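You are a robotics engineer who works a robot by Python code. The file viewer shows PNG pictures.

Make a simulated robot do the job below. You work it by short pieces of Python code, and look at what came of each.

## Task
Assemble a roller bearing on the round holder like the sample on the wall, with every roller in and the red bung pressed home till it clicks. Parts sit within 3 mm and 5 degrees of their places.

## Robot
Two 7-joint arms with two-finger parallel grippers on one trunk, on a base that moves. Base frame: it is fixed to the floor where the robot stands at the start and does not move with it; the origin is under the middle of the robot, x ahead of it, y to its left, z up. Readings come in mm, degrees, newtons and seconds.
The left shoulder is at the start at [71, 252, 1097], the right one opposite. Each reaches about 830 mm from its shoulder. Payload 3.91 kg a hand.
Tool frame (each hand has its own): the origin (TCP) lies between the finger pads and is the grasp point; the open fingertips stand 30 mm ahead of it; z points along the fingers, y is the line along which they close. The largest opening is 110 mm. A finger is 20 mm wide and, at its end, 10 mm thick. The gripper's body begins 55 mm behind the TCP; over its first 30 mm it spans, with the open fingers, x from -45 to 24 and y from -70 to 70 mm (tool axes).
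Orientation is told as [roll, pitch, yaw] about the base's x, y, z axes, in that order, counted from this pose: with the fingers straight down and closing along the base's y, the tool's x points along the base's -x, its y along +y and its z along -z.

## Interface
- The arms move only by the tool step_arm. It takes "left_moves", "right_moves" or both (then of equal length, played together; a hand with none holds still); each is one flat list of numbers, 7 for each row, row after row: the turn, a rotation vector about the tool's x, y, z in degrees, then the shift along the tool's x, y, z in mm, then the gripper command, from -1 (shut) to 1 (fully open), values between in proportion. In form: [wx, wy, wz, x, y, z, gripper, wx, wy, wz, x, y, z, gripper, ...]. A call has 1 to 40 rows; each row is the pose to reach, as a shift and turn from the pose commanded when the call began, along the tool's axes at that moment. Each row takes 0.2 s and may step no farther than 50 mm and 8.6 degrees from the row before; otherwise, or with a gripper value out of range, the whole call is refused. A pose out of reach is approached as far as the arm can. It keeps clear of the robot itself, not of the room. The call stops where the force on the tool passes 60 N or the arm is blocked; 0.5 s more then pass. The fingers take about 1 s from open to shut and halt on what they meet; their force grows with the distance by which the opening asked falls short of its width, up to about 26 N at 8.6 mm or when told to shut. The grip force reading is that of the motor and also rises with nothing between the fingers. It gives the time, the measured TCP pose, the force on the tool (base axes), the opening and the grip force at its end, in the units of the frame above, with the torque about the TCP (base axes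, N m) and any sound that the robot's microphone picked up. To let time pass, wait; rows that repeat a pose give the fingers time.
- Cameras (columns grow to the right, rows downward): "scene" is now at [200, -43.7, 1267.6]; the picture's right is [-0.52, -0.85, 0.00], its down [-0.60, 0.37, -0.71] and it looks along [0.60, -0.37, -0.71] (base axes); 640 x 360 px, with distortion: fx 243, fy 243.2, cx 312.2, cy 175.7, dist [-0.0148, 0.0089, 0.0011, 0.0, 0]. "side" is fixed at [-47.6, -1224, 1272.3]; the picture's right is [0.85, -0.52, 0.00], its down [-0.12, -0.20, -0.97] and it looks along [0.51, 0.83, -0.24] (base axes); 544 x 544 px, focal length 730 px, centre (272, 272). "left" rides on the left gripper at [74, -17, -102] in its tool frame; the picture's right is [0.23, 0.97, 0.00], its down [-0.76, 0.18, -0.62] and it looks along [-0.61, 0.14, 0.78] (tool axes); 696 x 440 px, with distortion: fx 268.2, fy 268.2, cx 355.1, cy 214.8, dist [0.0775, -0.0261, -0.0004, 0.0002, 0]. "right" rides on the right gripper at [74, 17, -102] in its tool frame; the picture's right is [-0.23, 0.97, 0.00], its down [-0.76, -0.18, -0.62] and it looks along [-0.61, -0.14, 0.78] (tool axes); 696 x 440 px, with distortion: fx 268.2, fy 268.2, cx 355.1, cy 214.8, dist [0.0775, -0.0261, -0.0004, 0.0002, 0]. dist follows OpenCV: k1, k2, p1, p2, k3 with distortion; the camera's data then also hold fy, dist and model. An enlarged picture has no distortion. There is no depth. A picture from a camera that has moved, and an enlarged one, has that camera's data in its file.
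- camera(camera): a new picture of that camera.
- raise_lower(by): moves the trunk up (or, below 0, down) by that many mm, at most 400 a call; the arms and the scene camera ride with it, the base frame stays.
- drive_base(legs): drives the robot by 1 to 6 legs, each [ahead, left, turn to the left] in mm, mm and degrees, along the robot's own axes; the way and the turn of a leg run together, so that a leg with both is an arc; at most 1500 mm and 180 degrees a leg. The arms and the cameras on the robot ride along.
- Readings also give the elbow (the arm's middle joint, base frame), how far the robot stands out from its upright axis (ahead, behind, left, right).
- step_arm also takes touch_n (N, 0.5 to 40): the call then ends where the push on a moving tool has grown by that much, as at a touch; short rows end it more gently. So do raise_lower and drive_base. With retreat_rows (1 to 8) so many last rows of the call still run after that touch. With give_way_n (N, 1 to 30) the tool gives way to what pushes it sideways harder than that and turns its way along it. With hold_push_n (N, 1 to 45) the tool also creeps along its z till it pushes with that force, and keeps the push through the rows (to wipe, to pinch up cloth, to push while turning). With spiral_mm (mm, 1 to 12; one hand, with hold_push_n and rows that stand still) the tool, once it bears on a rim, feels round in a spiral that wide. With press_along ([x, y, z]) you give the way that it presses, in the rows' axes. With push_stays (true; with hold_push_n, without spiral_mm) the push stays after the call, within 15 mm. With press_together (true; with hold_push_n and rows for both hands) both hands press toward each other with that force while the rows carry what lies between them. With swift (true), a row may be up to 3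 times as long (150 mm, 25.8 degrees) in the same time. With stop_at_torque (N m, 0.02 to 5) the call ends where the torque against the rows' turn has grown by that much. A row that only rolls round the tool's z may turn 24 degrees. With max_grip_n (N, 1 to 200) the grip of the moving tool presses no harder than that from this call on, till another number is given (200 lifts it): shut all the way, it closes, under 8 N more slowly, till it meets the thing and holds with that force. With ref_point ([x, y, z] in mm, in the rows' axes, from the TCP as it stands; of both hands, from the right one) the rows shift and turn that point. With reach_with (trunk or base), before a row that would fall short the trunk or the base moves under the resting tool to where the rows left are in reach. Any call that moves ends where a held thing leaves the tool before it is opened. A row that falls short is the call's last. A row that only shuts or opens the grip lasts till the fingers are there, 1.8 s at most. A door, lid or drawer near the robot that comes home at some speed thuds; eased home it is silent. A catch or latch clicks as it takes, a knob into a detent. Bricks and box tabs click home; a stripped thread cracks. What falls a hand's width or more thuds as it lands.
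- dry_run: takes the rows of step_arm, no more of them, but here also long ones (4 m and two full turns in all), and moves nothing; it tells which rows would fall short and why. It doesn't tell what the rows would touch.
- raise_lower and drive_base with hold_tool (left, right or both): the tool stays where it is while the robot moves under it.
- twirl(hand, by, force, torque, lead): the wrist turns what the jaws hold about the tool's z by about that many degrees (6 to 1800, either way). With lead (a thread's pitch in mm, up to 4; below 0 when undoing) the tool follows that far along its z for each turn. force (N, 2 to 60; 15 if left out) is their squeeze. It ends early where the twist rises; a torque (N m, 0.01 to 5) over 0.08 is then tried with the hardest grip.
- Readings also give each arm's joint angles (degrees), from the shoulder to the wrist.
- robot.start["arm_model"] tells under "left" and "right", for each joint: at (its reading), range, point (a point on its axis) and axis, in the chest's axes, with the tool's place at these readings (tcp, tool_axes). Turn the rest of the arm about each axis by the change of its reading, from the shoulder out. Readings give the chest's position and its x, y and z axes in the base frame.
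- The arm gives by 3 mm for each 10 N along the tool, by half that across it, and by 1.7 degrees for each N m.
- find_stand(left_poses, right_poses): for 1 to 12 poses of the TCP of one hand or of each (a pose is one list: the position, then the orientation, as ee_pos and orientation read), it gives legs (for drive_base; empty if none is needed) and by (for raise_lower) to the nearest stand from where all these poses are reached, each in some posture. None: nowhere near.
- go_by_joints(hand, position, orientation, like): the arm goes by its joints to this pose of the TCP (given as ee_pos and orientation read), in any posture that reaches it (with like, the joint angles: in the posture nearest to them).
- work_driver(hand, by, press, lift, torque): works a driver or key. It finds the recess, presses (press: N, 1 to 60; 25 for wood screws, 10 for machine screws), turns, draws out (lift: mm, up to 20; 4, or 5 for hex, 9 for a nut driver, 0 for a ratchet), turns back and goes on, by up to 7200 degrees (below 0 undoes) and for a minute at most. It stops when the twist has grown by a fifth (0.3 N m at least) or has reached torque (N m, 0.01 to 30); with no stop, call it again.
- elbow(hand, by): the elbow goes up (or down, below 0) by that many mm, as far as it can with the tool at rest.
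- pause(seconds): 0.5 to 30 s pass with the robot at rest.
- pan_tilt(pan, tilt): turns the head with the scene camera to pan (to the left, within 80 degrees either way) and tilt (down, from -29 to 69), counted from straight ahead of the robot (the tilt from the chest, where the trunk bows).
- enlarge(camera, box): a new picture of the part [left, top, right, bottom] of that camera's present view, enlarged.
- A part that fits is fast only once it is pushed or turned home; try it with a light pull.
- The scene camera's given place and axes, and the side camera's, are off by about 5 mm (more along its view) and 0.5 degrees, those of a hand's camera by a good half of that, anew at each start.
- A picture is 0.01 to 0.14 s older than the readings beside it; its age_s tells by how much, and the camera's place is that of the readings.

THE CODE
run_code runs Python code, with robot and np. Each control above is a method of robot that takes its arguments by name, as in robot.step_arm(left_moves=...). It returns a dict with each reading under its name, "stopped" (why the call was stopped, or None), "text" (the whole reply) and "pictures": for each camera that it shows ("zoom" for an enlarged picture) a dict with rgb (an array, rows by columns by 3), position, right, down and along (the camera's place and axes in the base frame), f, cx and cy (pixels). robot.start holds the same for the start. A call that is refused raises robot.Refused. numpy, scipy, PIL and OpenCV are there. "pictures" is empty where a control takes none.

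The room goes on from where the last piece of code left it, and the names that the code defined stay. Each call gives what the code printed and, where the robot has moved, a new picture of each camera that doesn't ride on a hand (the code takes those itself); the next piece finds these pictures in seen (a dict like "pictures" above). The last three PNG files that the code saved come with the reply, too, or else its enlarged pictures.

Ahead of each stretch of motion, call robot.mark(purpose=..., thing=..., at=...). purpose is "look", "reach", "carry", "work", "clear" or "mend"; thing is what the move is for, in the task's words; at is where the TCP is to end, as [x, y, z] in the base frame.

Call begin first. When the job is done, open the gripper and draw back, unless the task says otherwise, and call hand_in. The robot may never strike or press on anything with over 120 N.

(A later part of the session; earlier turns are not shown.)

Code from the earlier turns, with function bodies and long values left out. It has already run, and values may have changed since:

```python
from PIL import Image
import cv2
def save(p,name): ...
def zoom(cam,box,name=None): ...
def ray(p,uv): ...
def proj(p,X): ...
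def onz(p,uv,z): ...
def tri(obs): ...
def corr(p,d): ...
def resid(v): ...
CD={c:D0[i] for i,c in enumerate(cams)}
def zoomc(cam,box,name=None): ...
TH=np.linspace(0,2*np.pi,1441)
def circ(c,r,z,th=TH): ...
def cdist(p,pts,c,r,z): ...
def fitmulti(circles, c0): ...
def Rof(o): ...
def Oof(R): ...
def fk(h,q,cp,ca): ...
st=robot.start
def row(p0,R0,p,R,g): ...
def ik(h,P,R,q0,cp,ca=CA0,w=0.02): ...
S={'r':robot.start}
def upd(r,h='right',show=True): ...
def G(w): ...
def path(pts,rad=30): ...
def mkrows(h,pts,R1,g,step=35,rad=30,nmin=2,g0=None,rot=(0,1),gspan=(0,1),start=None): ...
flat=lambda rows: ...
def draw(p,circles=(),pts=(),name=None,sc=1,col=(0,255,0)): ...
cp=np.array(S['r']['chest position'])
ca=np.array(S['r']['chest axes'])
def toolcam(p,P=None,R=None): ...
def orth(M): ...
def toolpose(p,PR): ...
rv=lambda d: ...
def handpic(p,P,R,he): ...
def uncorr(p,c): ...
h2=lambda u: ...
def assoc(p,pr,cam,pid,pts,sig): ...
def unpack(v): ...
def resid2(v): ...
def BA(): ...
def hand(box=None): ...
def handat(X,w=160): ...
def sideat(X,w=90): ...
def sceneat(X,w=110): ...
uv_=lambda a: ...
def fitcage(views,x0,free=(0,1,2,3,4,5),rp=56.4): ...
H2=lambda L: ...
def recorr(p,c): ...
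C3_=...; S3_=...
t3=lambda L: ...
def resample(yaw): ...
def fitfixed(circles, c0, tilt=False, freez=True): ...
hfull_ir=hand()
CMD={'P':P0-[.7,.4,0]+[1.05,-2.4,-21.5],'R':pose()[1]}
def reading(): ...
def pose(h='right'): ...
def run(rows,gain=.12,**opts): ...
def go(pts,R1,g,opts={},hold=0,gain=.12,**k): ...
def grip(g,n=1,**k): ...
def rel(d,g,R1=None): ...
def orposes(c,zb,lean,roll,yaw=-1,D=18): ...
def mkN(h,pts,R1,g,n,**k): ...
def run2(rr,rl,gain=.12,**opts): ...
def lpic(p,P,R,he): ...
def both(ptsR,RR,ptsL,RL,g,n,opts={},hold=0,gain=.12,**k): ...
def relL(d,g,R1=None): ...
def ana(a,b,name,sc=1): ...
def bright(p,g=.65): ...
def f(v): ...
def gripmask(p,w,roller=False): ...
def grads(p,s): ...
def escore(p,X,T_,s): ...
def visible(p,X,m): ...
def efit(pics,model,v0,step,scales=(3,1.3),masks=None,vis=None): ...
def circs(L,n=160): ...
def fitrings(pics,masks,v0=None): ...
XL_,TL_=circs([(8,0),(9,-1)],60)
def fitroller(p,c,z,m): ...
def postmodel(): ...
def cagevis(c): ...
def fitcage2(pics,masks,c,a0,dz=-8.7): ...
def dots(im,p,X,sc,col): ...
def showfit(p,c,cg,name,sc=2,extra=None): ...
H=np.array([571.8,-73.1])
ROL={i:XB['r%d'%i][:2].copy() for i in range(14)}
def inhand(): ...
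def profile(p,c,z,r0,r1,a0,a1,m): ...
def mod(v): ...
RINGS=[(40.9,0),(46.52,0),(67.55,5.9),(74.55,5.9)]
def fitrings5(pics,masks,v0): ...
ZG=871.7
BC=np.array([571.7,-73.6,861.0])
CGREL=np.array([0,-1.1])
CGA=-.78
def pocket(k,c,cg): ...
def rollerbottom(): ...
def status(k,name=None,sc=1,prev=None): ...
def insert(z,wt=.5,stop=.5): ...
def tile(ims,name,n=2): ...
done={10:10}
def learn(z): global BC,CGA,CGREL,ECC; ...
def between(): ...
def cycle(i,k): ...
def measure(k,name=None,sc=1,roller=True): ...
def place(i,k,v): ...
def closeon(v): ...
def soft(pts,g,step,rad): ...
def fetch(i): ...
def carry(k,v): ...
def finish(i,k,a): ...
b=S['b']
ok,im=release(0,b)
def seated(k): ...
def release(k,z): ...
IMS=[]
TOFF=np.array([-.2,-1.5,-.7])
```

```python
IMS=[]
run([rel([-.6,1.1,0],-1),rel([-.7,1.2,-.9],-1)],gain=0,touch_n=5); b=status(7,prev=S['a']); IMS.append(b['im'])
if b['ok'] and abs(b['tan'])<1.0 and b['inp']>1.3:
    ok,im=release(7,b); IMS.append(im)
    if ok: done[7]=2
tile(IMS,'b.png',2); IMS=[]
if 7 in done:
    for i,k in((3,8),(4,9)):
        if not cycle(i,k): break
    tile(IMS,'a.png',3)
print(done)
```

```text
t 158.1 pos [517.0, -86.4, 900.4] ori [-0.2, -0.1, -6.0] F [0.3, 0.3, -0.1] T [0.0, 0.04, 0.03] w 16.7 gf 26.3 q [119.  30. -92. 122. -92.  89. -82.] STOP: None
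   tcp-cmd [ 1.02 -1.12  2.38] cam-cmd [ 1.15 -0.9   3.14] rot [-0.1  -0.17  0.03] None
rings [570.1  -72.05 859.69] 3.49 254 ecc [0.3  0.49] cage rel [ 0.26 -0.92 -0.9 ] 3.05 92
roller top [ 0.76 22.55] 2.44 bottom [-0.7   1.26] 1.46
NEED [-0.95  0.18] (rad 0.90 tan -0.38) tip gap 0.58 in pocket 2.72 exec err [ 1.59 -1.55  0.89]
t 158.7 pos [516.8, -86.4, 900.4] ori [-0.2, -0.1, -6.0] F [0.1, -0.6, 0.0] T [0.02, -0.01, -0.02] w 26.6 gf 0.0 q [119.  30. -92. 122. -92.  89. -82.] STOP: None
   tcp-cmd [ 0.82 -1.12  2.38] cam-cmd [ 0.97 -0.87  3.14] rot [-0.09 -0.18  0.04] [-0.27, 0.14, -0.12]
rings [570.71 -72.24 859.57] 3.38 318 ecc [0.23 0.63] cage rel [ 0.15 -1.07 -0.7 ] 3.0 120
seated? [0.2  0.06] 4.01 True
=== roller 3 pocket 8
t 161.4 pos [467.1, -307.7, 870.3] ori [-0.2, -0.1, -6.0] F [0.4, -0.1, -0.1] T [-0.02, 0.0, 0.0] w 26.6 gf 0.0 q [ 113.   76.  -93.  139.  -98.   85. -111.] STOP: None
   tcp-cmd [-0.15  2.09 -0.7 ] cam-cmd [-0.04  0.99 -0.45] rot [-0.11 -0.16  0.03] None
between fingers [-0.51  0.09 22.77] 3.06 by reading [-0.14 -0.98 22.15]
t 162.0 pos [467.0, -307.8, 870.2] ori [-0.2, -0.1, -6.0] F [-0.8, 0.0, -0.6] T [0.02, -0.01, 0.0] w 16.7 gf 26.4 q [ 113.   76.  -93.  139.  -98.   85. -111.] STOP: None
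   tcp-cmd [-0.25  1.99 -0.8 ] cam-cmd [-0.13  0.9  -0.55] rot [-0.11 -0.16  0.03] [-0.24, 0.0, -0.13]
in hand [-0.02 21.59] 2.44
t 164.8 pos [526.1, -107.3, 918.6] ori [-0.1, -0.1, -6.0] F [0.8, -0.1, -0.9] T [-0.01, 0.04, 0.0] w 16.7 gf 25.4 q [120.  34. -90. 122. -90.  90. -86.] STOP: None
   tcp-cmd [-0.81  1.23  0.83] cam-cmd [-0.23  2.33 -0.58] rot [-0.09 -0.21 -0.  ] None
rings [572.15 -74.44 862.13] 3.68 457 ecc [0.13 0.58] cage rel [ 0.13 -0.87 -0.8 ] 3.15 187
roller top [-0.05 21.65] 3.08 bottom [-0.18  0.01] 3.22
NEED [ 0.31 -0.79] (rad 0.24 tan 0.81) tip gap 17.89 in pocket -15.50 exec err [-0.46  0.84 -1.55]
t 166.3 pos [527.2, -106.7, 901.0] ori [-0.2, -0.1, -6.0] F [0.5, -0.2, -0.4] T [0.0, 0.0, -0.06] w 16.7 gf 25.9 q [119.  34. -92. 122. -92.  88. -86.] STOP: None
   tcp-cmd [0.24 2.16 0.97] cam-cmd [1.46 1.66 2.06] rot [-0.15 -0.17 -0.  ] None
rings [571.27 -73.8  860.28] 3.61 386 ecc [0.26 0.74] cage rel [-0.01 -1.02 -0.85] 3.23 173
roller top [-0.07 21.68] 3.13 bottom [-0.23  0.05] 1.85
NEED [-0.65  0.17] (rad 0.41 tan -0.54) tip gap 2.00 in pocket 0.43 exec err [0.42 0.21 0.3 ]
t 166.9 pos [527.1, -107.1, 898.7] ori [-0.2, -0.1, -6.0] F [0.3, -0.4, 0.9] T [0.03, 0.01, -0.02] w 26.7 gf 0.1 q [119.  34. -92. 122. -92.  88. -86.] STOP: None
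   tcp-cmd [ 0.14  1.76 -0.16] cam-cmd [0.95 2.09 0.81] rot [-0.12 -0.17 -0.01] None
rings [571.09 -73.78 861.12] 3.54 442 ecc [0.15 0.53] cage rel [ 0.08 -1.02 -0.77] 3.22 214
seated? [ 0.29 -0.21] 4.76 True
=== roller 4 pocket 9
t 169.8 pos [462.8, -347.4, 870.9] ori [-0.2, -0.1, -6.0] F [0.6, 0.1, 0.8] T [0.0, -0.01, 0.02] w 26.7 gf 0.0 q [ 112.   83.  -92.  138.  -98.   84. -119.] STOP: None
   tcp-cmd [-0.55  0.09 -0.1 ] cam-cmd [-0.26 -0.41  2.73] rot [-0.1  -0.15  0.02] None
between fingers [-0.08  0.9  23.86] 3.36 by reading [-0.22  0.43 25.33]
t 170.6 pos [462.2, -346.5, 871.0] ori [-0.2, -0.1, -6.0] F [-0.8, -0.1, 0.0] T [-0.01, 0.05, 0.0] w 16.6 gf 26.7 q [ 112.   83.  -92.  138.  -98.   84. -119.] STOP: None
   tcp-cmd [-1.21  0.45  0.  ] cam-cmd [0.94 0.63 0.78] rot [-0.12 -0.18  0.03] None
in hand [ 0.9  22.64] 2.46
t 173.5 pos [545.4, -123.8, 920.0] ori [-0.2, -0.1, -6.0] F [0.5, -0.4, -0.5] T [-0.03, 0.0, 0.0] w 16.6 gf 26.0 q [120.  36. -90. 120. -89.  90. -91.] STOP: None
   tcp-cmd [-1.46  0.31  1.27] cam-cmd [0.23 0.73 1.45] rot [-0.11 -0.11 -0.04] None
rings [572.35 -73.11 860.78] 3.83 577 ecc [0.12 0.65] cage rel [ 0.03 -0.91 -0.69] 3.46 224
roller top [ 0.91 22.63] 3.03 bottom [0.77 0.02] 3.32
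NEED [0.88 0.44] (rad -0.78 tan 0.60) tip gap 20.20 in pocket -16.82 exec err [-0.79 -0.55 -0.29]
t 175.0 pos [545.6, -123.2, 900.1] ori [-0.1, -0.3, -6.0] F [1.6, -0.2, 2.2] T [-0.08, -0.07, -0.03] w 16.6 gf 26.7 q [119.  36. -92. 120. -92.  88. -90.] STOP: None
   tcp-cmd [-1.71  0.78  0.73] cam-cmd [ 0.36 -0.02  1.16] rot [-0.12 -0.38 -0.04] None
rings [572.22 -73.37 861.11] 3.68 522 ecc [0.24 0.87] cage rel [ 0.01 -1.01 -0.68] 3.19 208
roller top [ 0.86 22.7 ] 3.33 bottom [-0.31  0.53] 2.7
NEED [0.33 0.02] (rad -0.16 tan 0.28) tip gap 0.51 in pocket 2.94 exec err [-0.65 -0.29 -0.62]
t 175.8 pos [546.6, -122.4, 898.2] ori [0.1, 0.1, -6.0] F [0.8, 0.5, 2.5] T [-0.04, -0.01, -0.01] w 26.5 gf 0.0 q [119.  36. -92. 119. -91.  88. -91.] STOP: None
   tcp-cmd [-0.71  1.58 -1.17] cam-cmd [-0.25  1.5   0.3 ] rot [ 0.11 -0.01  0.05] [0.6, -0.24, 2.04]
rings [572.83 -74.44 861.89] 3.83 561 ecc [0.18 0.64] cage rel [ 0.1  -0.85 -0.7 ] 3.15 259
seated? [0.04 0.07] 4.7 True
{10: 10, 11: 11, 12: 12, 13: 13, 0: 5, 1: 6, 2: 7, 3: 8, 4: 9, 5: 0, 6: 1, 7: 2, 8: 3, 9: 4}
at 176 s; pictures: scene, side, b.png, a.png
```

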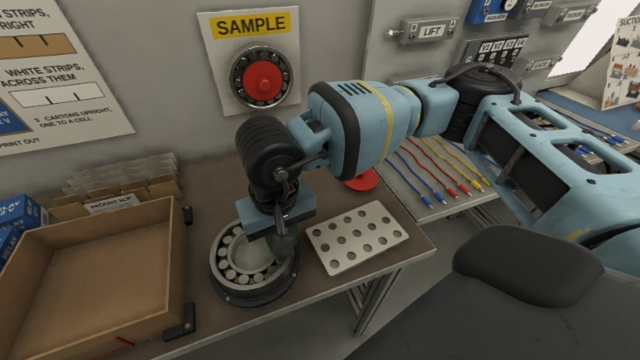

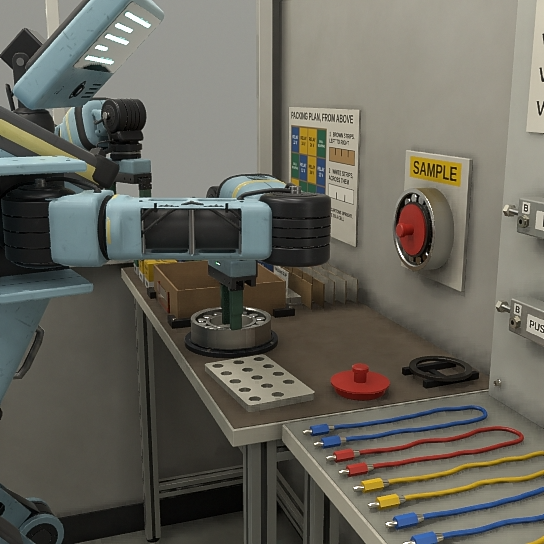

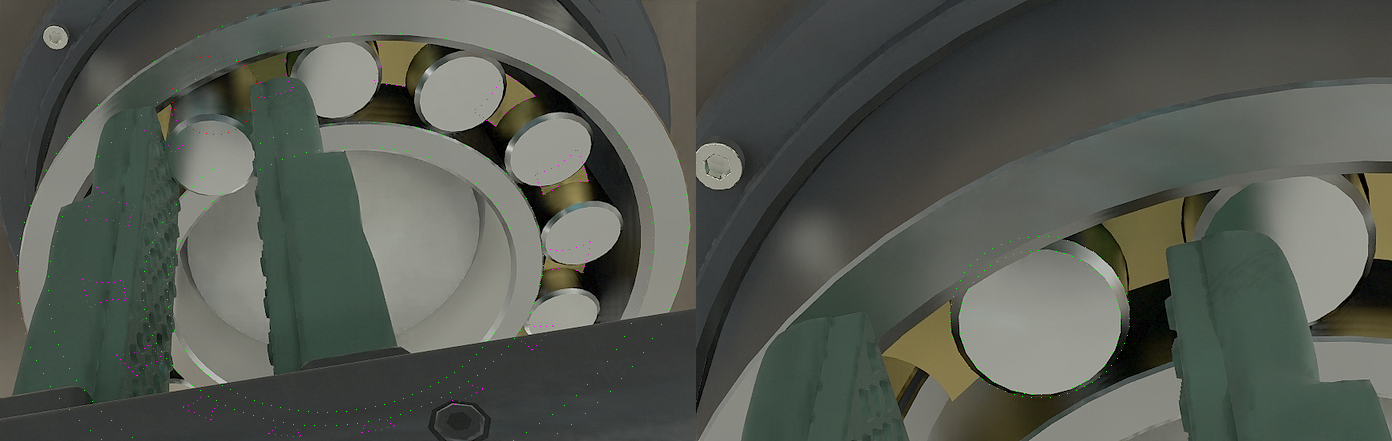

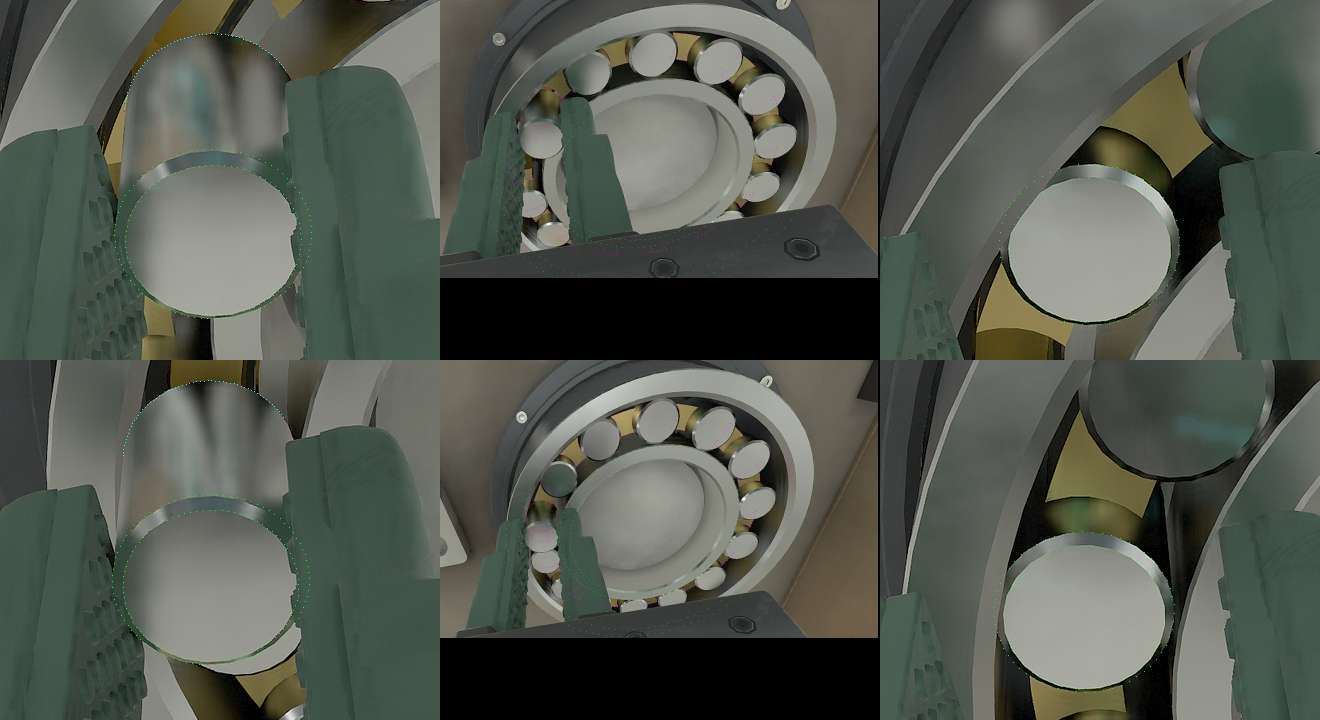

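```python
SDc=corr(st['pictures']['side'],CD['side']); SCc=corr(robot.camera(camera='scene')['pictures']['scene'],CD['scene'])
for a_,b_ in(((393,28),(508,211)),((382,95),(502,306))):
    X,e=tri([(SCc,a_),(SDc,b_)]); print(X,e,'n',X[:2]@uv_(-12),'t',X[:2]@uv_(78))
v=fitmulti([('top out',50.7,837,[(S3_,[(206,316),(471,329),(340,370),(340,275)]),(C3_,[(298,72),(454,68),(375,29),(378,111)]),(hfull_ir,H2([(126,295),(370,415),(230,247),(400,285),(250,391)]))]),
 ('bot out',50.7,832,[(S3_,[(340,383),(206,328),(471,341)]),(C3_,[(378,119)])])],(783,-406))
WC=v[:2].copy(); print('rails',onz(S3_,[(185,326),(273,378),(490,341)],832))
RW=Rof([0,-8,-13]); gw=np.r_[WC,831]-31*RW[:,2]; pre=gw+[-2,0,24]
P,R=pose()
rows=mkrows('right',[[P[0],P[1],925],pre+[-14,3,32],pre],RW,1,g0=G(27),gspan=(.1,.6),rot=(.08,.85),step=38,rad=[14,25])
d=robot.dry_run(right_moves=flat(rows))['text']; print(d, robot.dry_run(right_moves=flat([row(P,R,gw,RW,1)]))['text'],gw)
print(ik('right',gw,RW,np.array(S['r']['right_joint angles']),cp,ca))
```

```text
[ 761.65 -539.81 1121.32] [6. 6.] n 857.2356568407367 t -369.6635873621684
[ 756.18 -541.57  973.11] [6.6 6.6] n 852.2585964424512 t -372.5206806653129
centre [ 783.98 -405.76] rms 1.33
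   top out r 50.9 z 836.7
   bot out r 51.0 z 831.4
rails [[ 736.86 -369.33  832.  ]
 [ 728.82 -427.91  832.  ]
 [ 827.57 -444.25  832.  ]]
every row is in reach every row is in reach [ 779.77 -404.79  861.7 ]
(array([ 116.02,   44.16,  -91.35,   61.95,  -94.78,   78.13, -148.64]), np.float64(0.004659851082904072), array([ 453.5 , -463.56, 1077.04]))
at 176 s; pictures: scene, side
```

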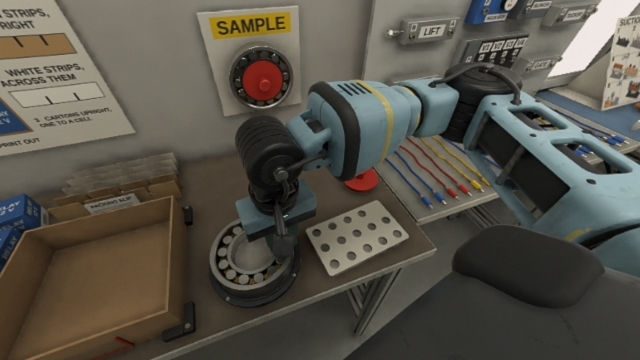

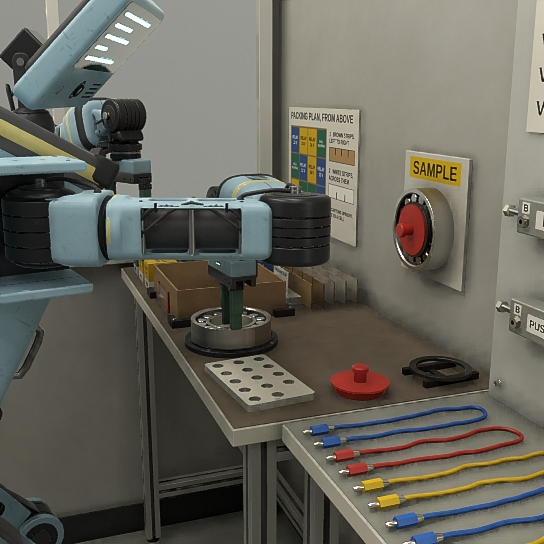

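```python
CMD['R']=rv([-.08,-.15,0])@CMD['R']; P,R=pose()
rows=mkrows('right',[[P[0],P[1],925],pre+[-14,3,32],pre],RW,1,g0=G(27),gspan=(.1,.6),rot=(.08,.85),step=38,rad=[14,25])
robot.mark(purpose='reach',thing='dark washer ring',at=gw.tolist())
run(rows+[rows[-1]],gain=0)
h=hand([200,50,520,252]); m=[gripmask(h,110)]
XW,TW=circs([(50.4,0),(41,0)],200)
o=efit([h],lambda v:(circs([(v[3],0),(v[4],0)],200)[0]+[v[0],v[1],836.9+0*v[2]],TW),np.r_[WC,0,50.4,41],[1,1,.1,.4,.4],masks=m,scales=(5,2.5,1.2)); print(o)
im=draw(bright(h,.5),sc=2); dots(im,h,circs([(o[0][3],0),(o[0][4],0)],100)[0]+[o[0][0],o[0][1],836.9],2,(0,255,0)); Image.fromarray(im).save('a.png')
cs=sceneat([H[0],H[1],864],150); ms_=[gripmask(cs,0)]; c,_,_=fitrings5([cs],ms_,np.r_[571,-73,863,0,.6]); print(c)
im=draw(bright(cs),sc=2)
for k in range(14):
    pk=c[:2]+56.3*uv_(CGA+180/14+k*360/14); v,s,N=fitroller(cs,pk,c[2]-1.1,ms_[0]); print(k,(v-pk).round(1),round(s,1),end='; '); dots(im,cs,XL_[:60:2]+[v[0],v[1],c[2]-1.1],2,(0,255,0))
Image.fromarray(im).save('b.png')
```

```text
t 179.3 pos [775.8, -402.8, 883.3] ori [-0.3, -7.6, -12.9] F [0.6, 0.5, -0.4] T [0.0, -0.04, 0.04] w 110.0 gf 0.0 q [ 116.   44.  -90.   63.  -95.   80. -148.] STOP: None
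   tcp-cmd [-1.97  1.99 -2.4 ] cam-cmd [-0.37  1.58 -1.02] rot [-0.12  0.42  0.09] None
(array([ 784.21, -408.29,    0.43,   51.  ,   40.39]), np.float64(2.675561600916639), np.int64(400))
[570.7  -72.94 863.73   0.16   0.57]
0 [-0.2 -1.1] 3.7; 1 [-0.  -0.9] 3.8; 2 [ 0.  -0.6] 4.4; 3 [-0.2 -0.9] 4.6; 4 [-0.2 -1.4] 4.4; 5 [ 0.2 -1.1] 4.2; 6 [ 0.5 -1.4] 4.2; 7 [ 0.3 -0.7] 4.2; 8 [ 0.6 -0.6] 4.4; 9 [ 0.1 -0.4] 4.3; 10 [0.2 0.3] 4.4; 11 [-0.4 -0. ] 3.9; 12 [-0.8 -0.3] 3.8; 13 [-0.4 -0.4] 3.6;
at 179 s; pictures: scene, side, a.png, b.png
```

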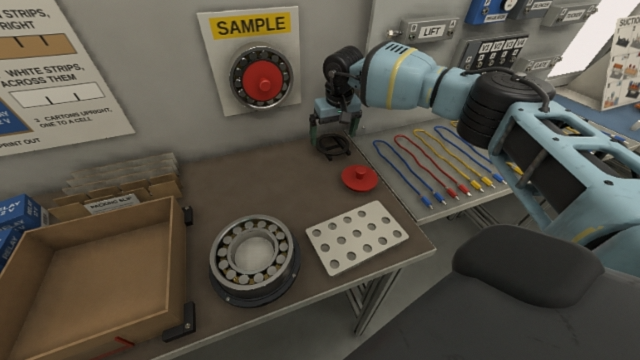

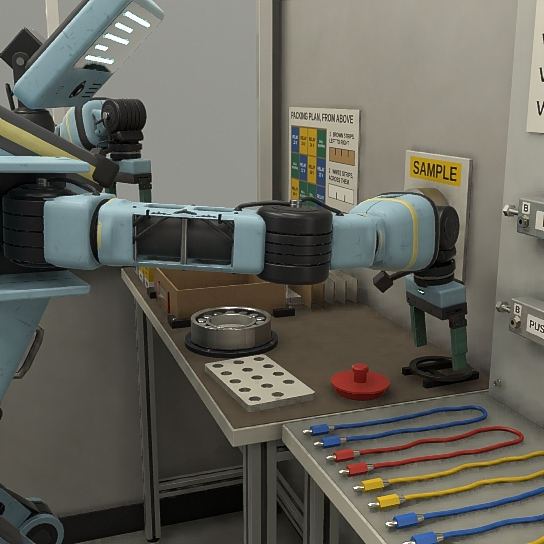

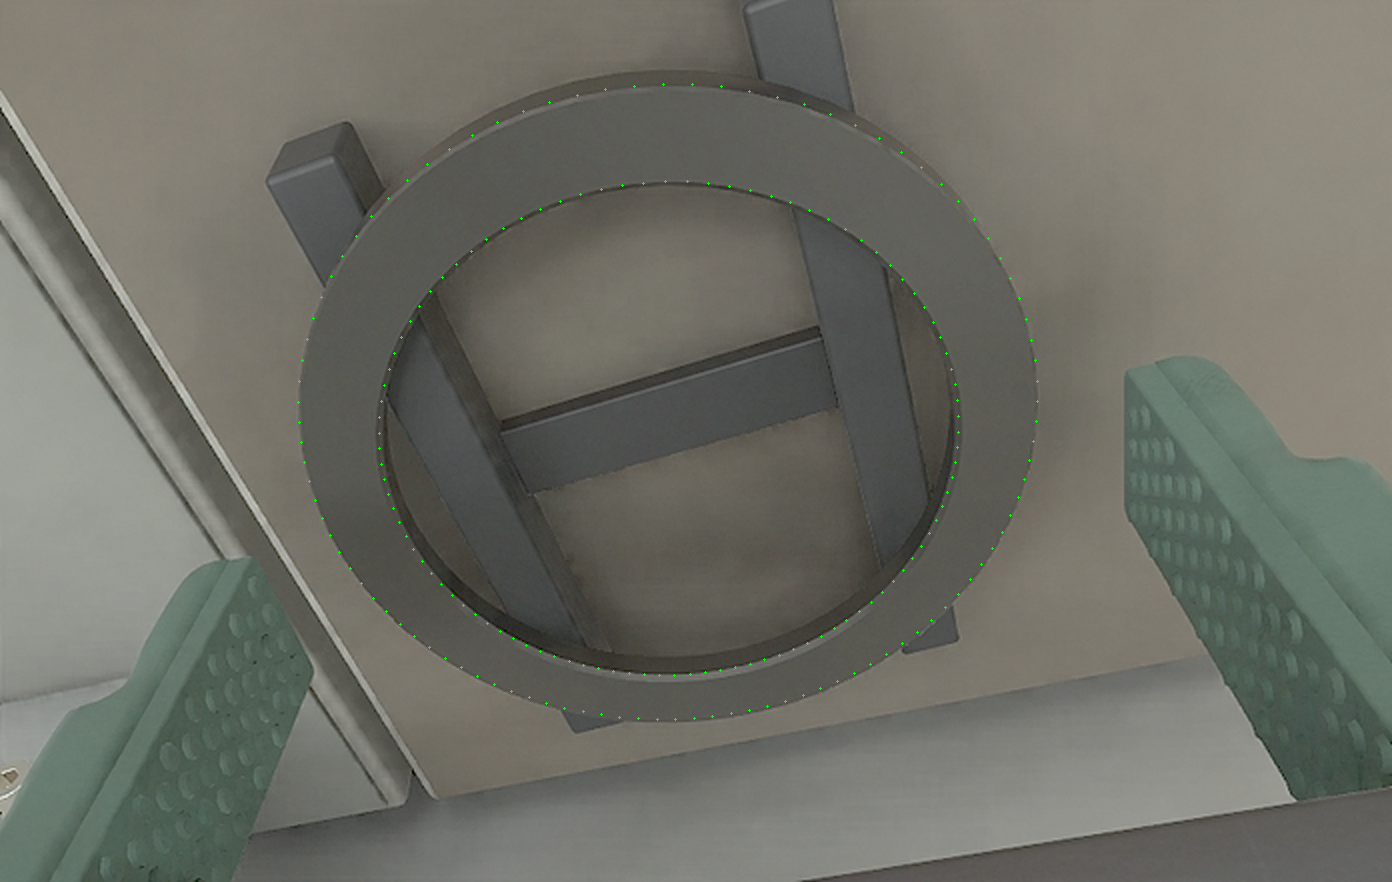

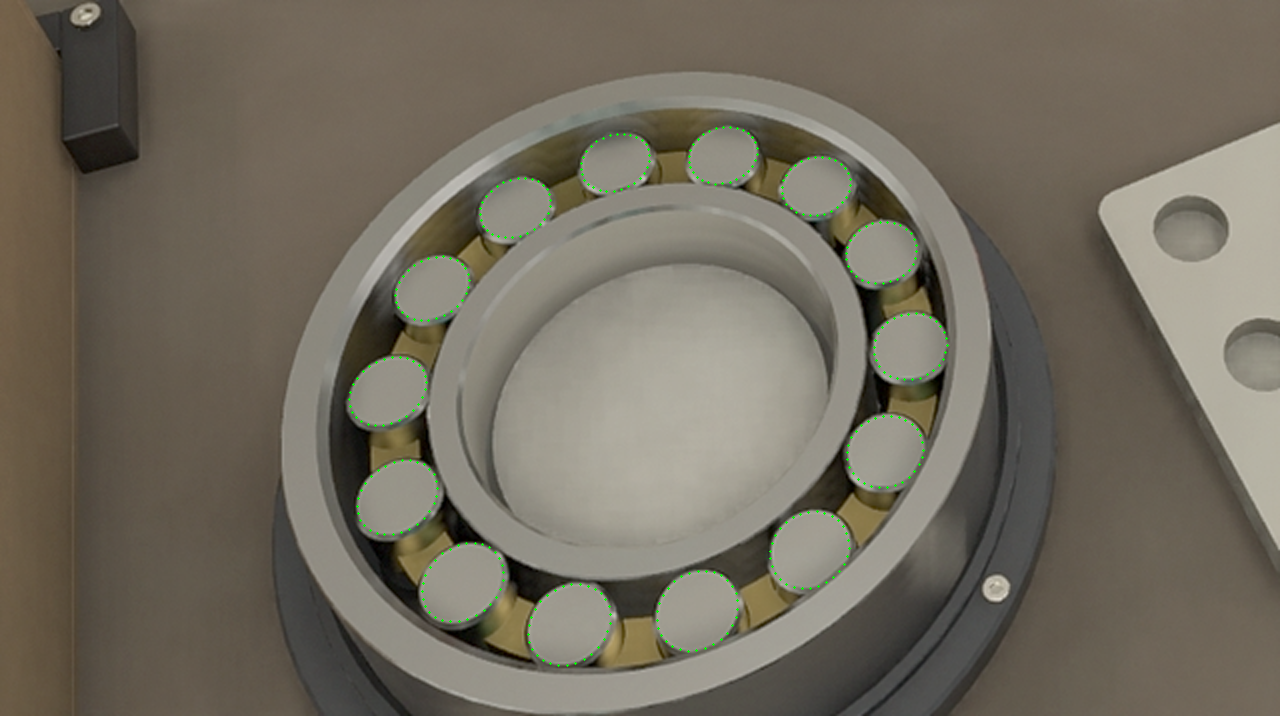

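```python
WC=np.array([783.6,-407.6]); gw=np.r_[WC,831.4]-31*RW[:,2]
go([gw+[0,0,15],gw],None,1,step=9,rad=4,gain=0,opts=dict(touch_n=4))
def washer(v0,w,box=[200,70,520,272]):
    h=hand(box); m=[gripmask(h,w)]; XW,TW=circs([(50.4,0),(50.8,-.4),(40.9,0),(40.2,-.8)],200)
    o=max((efit([h],lambda v:(XW+v,TW),v0+d,[1,1,1],masks=m,scales=(5,2.5,1.2)) for d in np.array([[0,0,0],[1.5,0,0],[-1.5,0,0],[0,1.5,0],[0,-1.5,0]])),key=lambda r:r[1]); P,R=pose()
    print('washer',o,'in tool',R.T@(o[0]-P)); im=draw(bright(h,.5),sc=2); dots(im,h,XW[::2]+o[0],2,(0,255,0)); return o[0],im,h
wv,im,h=washer(np.r_[WC,837.5],110); Image.fromarray(im).save('a.png')
draw(bright(sideat([784,-406,835],90)),name='b.png',sc=2);
```

```text
t 180.8 pos [779.6, -405.5, 860.6] ori [-0.2, -7.7, -13.0] F [-0.1, -0.2, 0.1] T [0.03, 0.02, -0.01] w 110.0 gf 0.0 q [ 114.   44.  -90.   61.  -96.   78. -149.] STOP: None
   tcp-cmd [ 0.2   1.13 -1.5 ] cam-cmd [-0.79  1.15 -1.37] rot [-0.18  0.27  0.04] None
washer (array([ 783.5 , -407.94,  837.91]), np.float64(2.3952493262140093), np.int64(800)) in tool [-0.88 -0.35 24.55]
at 181 s; pictures: scene, side, a.png, b.png
```

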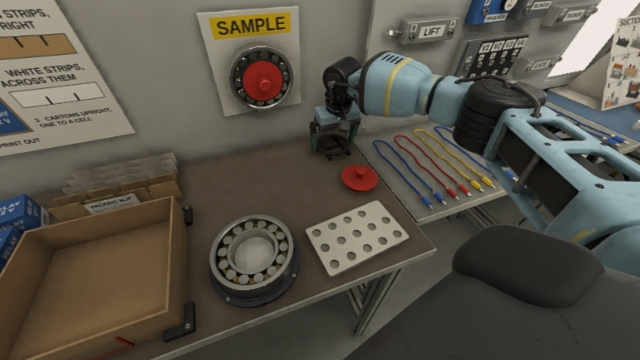

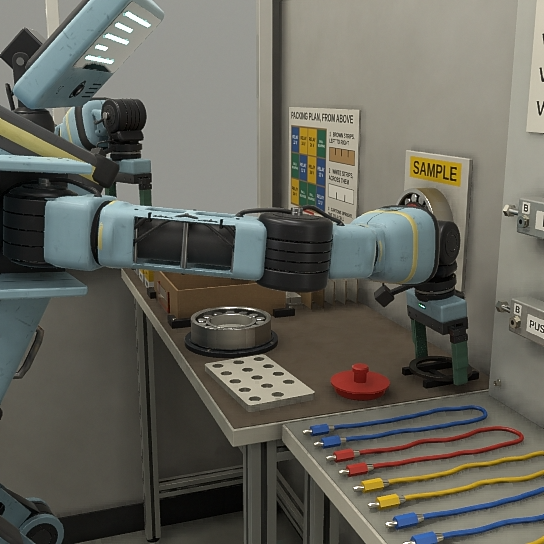

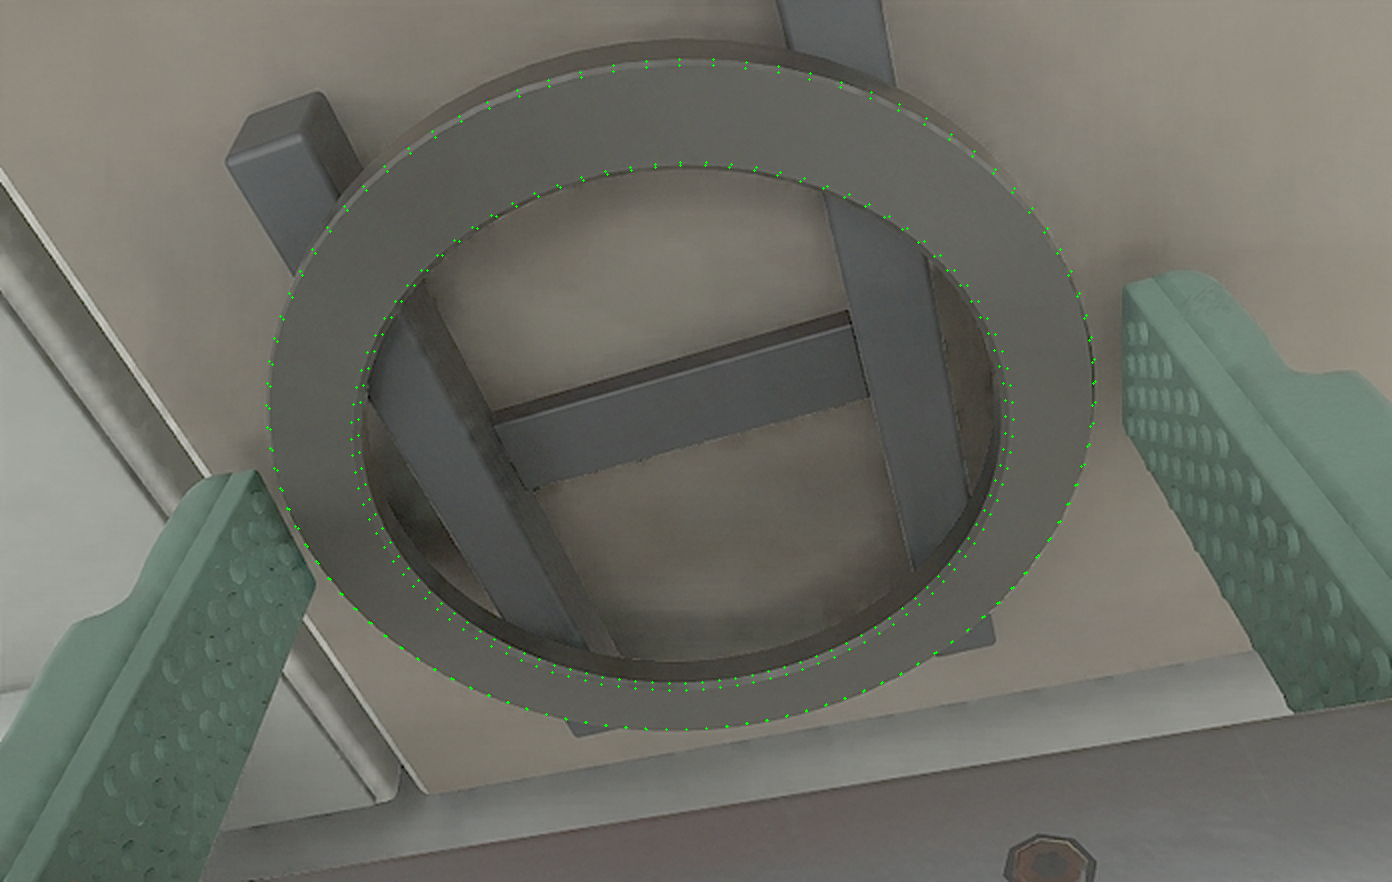

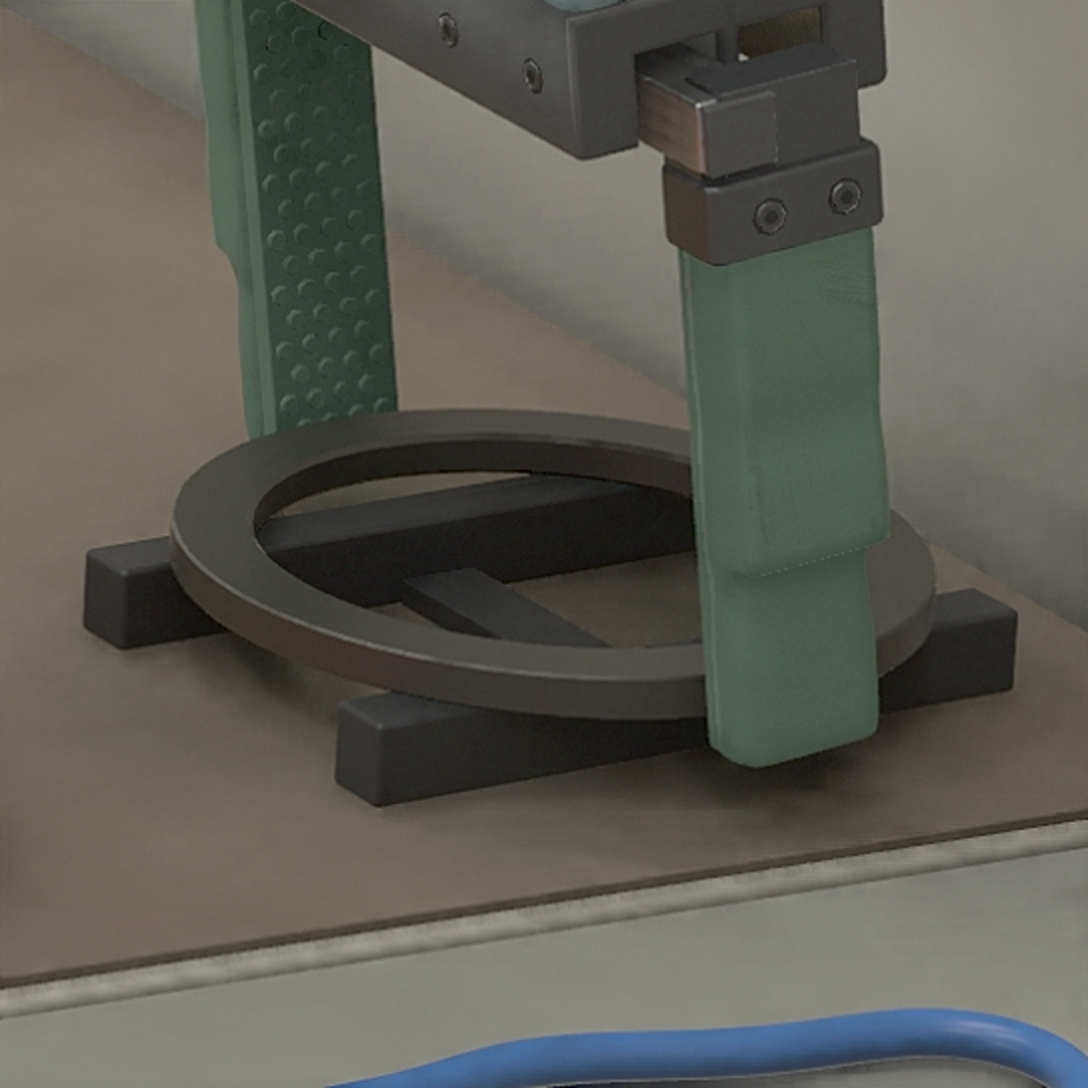

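```python
run([rel([0,0,.7],1),rel([0,0,.7],-1)],gain=0)
wv0,im,h0=washer(wv,102)
robot.mark(purpose='carry',thing='dark washer ring',at=[568,-72.5,892])
go([CMD['P']+[-2,0,9]],None,-1,nmin=3,hold=2,gain=0)
wv1,im,h1=washer(wv0+[-2,0,9],102); ana(bright(h0,.5),bright(h1,.5),'a.png',1)
draw(bright(sideat([784,-406,835],90)),name='b.png',sc=1);
```

```text
t 181.9 pos [778.5, -405.0, 862.2] ori [-0.3, -7.7, -13.0] F [0.0, 0.4, -0.1] T [-0.03, 0.04, 0.01] w 101.1 gf 25.9 q [ 114.   44.  -90.   61.  -96.   78. -149.] STOP: None
   tcp-cmd [-0.9   1.63 -0.6 ] cam-cmd [ 0.2   1.64 -1.58] rot [-0.2   0.28  0.05] None
washer (array([ 783.4 , -407.71,  837.93]), np.float64(2.3952058657321955), np.int64(741)) in tool [-0.64 -0.15 25.21]
t 183.1 pos [778.5, -404.9, 871.3] ori [-0.3, -7.7, -13.0] F [0.0, 0.9, -0.5] T [-0.03, 0.0, 0.0] w 101.1 gf 26.6 q [ 115.   44.  -90.   62.  -96.   79. -149.] STOP: None
   tcp-cmd [ 1.1   1.73 -0.5 ] cam-cmd [ 1.58  0.59 -0.32] rot [-0.15  0.29  0.04] [-0.17, 0.14, -1.15]
washer (array([ 781.46, -407.65,  846.93]), np.float64(2.429651133820247), np.int64(741)) in tool [-0.69 -0.08 25.21]
at 183 s; pictures: scene, side, a.png, b.png
```

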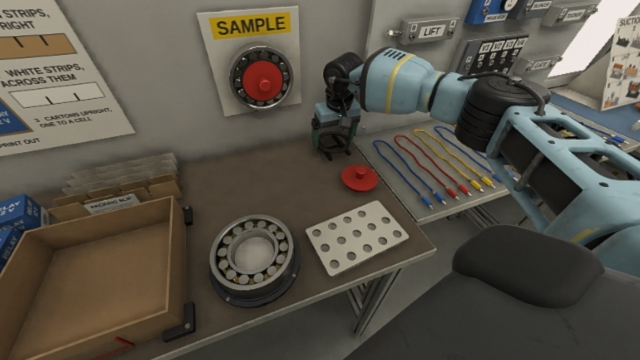

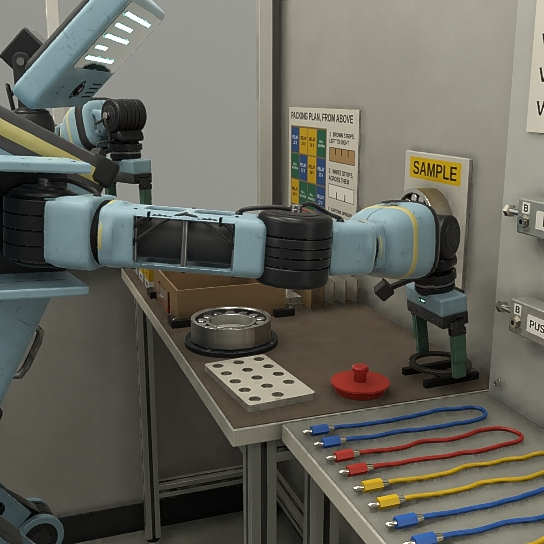

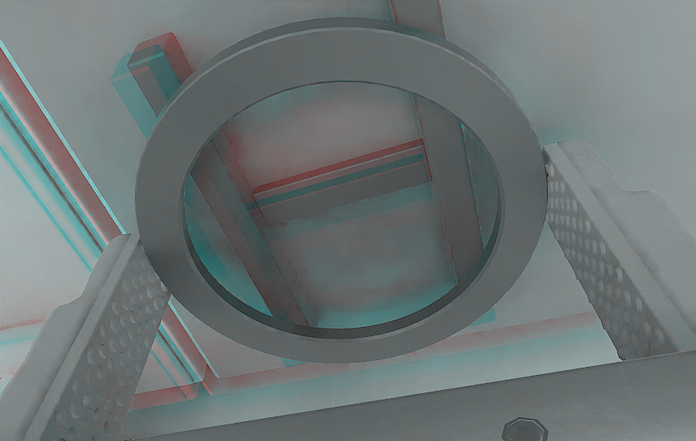

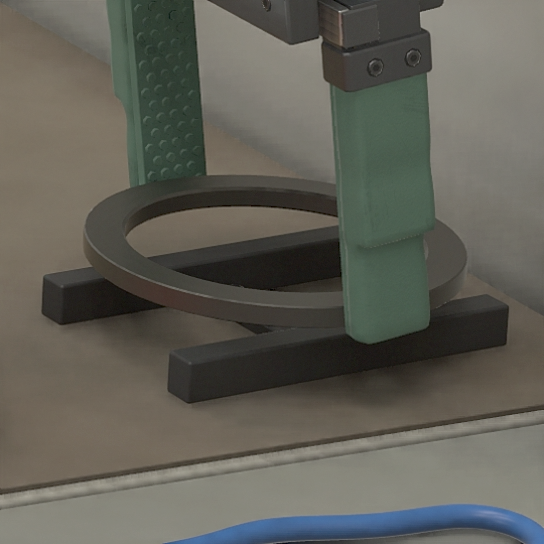

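```python
P,R=pose(); wt_=R.T@(wv1-P)
IC=np.array([571.5,-73.6])
tp=np.r_[IC,877]-R@wt_
go([P+[-22,30,45],tp+[0,0,15],tp],None,-1,step=32,rad=[25,14],gain=0,hold=1)
def bearing_outer(h,w,wv):
    m=gripmask(h,w); P,R=pose()
    cv2.fillConvexPoly(m,cv2.convexHull(proj(h,np.r_[circ(wv,52,wv[2],TH[::20]),circ(wv,52,wv[2]-6,TH[::20])]).astype(np.int32)),0)
    X,T_=circs(RINGS[2:],300)
    o=max((efit([h],lambda v:(X+v,T_),np.r_[IC+[.15,.6],860.6]+d,[1,1,1],masks=[m],scales=(4,2,1.2)) for d in np.array([[0,0,0],[2,0,0],[-2,0,0],[0,2,0],[0,-2,0]])),key=lambda r:r[1])
    print('outer ring',o); return o[0]-[.15,.6,0],X+o[0]
def wstatus():
    P,R=pose(); wv,im,h=washer(P+R@wt_,102,[160,30,560,283]); ic,X=bearing_outer(h,102,wv); dots(im,h,X[::3],2,(255,0,255)); Image.fromarray(im).save('a.png')
    print('need',ic[:2]-wv[:2],'above seat',wv[2]-5.5-ic[2]); return wv,ic
wv,ic=wstatus()
draw(bright(sideat([572,-73,862],100)),name='b.png',sc=1);
```

```text
t 187.5 pos [568.1, -72.7, 901.9] ori [-0.3, -7.7, -13.0] F [-0.1, 1.5, -1.1] T [-0.01, 0.01, 0.05] w 101.1 gf 25.6 q [120.  26. -92. 115. -98.  90. -78.] STOP: None
   tcp-cmd [ 0.67 -0.13  0.03] cam-cmd [-0.15  0.67  2.  ] rot [-0.16  0.29  0.06] None
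washer (array([566.92, -68.46, 885.96]), np.float64(2.152518185803965), np.int64(728)) in tool [ 3.62  3.89 15.56]
outer ring (array([572.74, -73.33, 860.92]), np.float64(4.262729175040608), np.int64(358))
need [ 5.67 -5.47] above seat 19.54181069255924
at 188 s; pictures: scene, side, a.png, b.png
```

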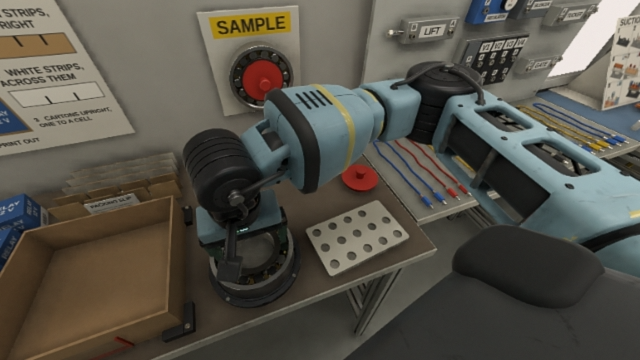

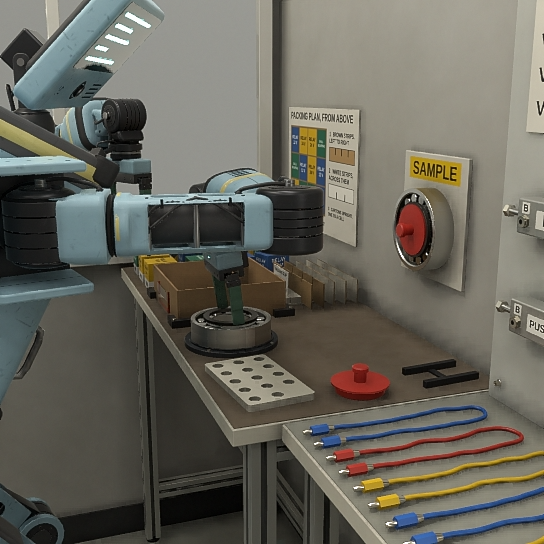

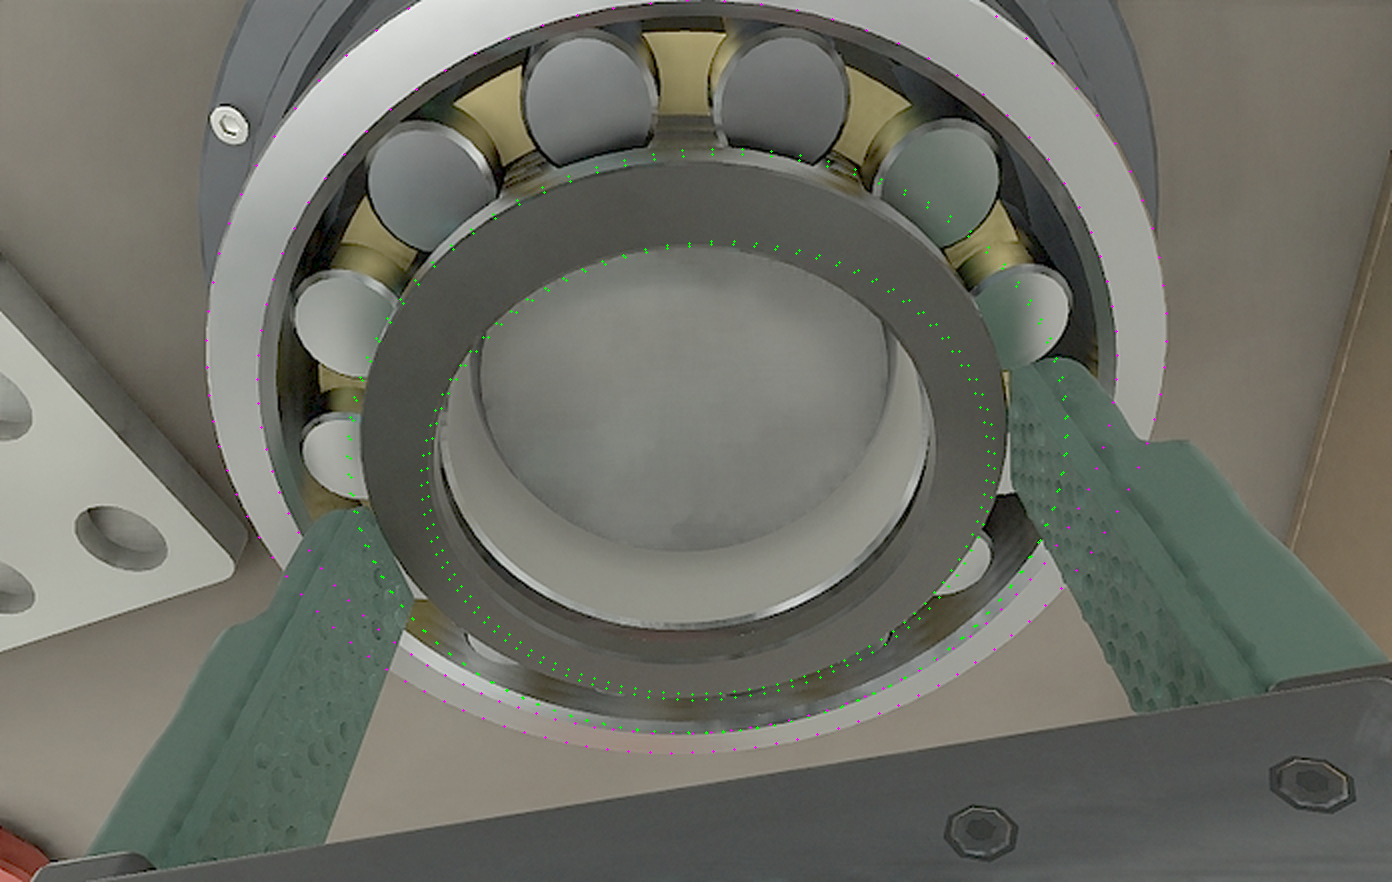

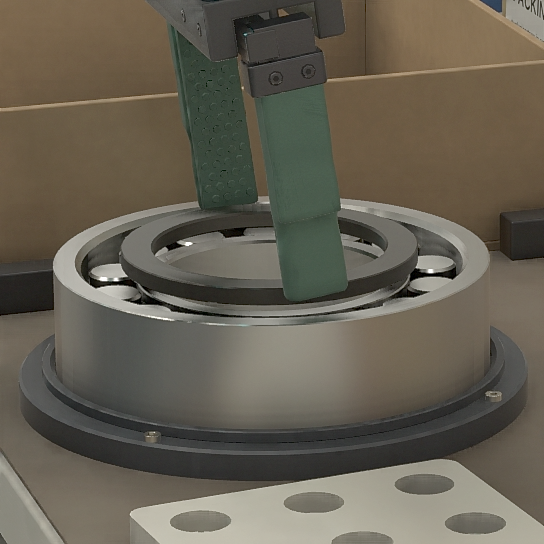

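```python
P,R=pose()
h=hand([160,30,560,283])
x=fitfixed([(50.6,0,[(h,H2([(362,435),(1005,420),(680,697),(900,628),(470,635)]))]),(40.6,-.3,[(h,H2([(690,245),(434,450),(936,440),(680,663),(550,278),(850,290)]))])],P+R@wt_,tilt=True); print(R.T@(x[:3]-P))
h2_=hand([200,70,520,272]); ana(bright(h1,.5),bright(h2_,.5),'a.png',2)
sv=sideat([572,-73,870],70); draw(bright(sv),name='b.png',sc=2);
print(S['r']['text'])
```

```text
fit [572.27 -74.04 870.6    0.01  -1.06] rms 0.84
[-0.64 -0.34 31.67]
time_s: 187.5
left_ee_pos: [494.5, 235.8, 1042.2]
left_orientation: [-0.1, 0.0, 14.6]
left_wrist_force: [-0.3, -1.1, 0.8]
left_ft_torque: [-0.01, 0.04, -0.02]
left_gripper_width: 107.7
left_finger_force: 0.1
left_joint angles: [130.4, 57.3, -75.6, 129.8, -70.0, 103.8, -89.5]
left_elbow: [393.5, 515.2, 1148.1]
right_ee_pos: [568.1, -72.7, 901.9]
right_orientation: [-0.3, -7.7, -13.0]
right_wrist_force: [-0.1, 1.5, -1.1]
right_ft_torque: [-0.01, 0.01, 0.05]
right_gripper_width: 101.1
right_finger_force: 25.6
right_joint angles: [119.7, 25.9, -92.4, 114.9, -98.3, 89.7, -78.1]
right_elbow: [506.1, -372.8, 1100.9]
right joints allow a turn about the tool's z of: [250.0, -90.0]
trunk travel left (down, up): [-368.0, 147.0]
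robot x, y, heading: [124.2, -0.9, -0.0]
stands out: [482.0, 302.0, 585.0, 429.0]
chest position: [177.2, -0.2, 1112.2]
chest axes: [[0.87, -0.0016, -0.493], [0.0019, 1.0, 0.0], [0.493, -0.0009, 0.87]]
head pan, tilt: [-31.4, 45.0]
at 188 s; pictures: a.png, b.png
```

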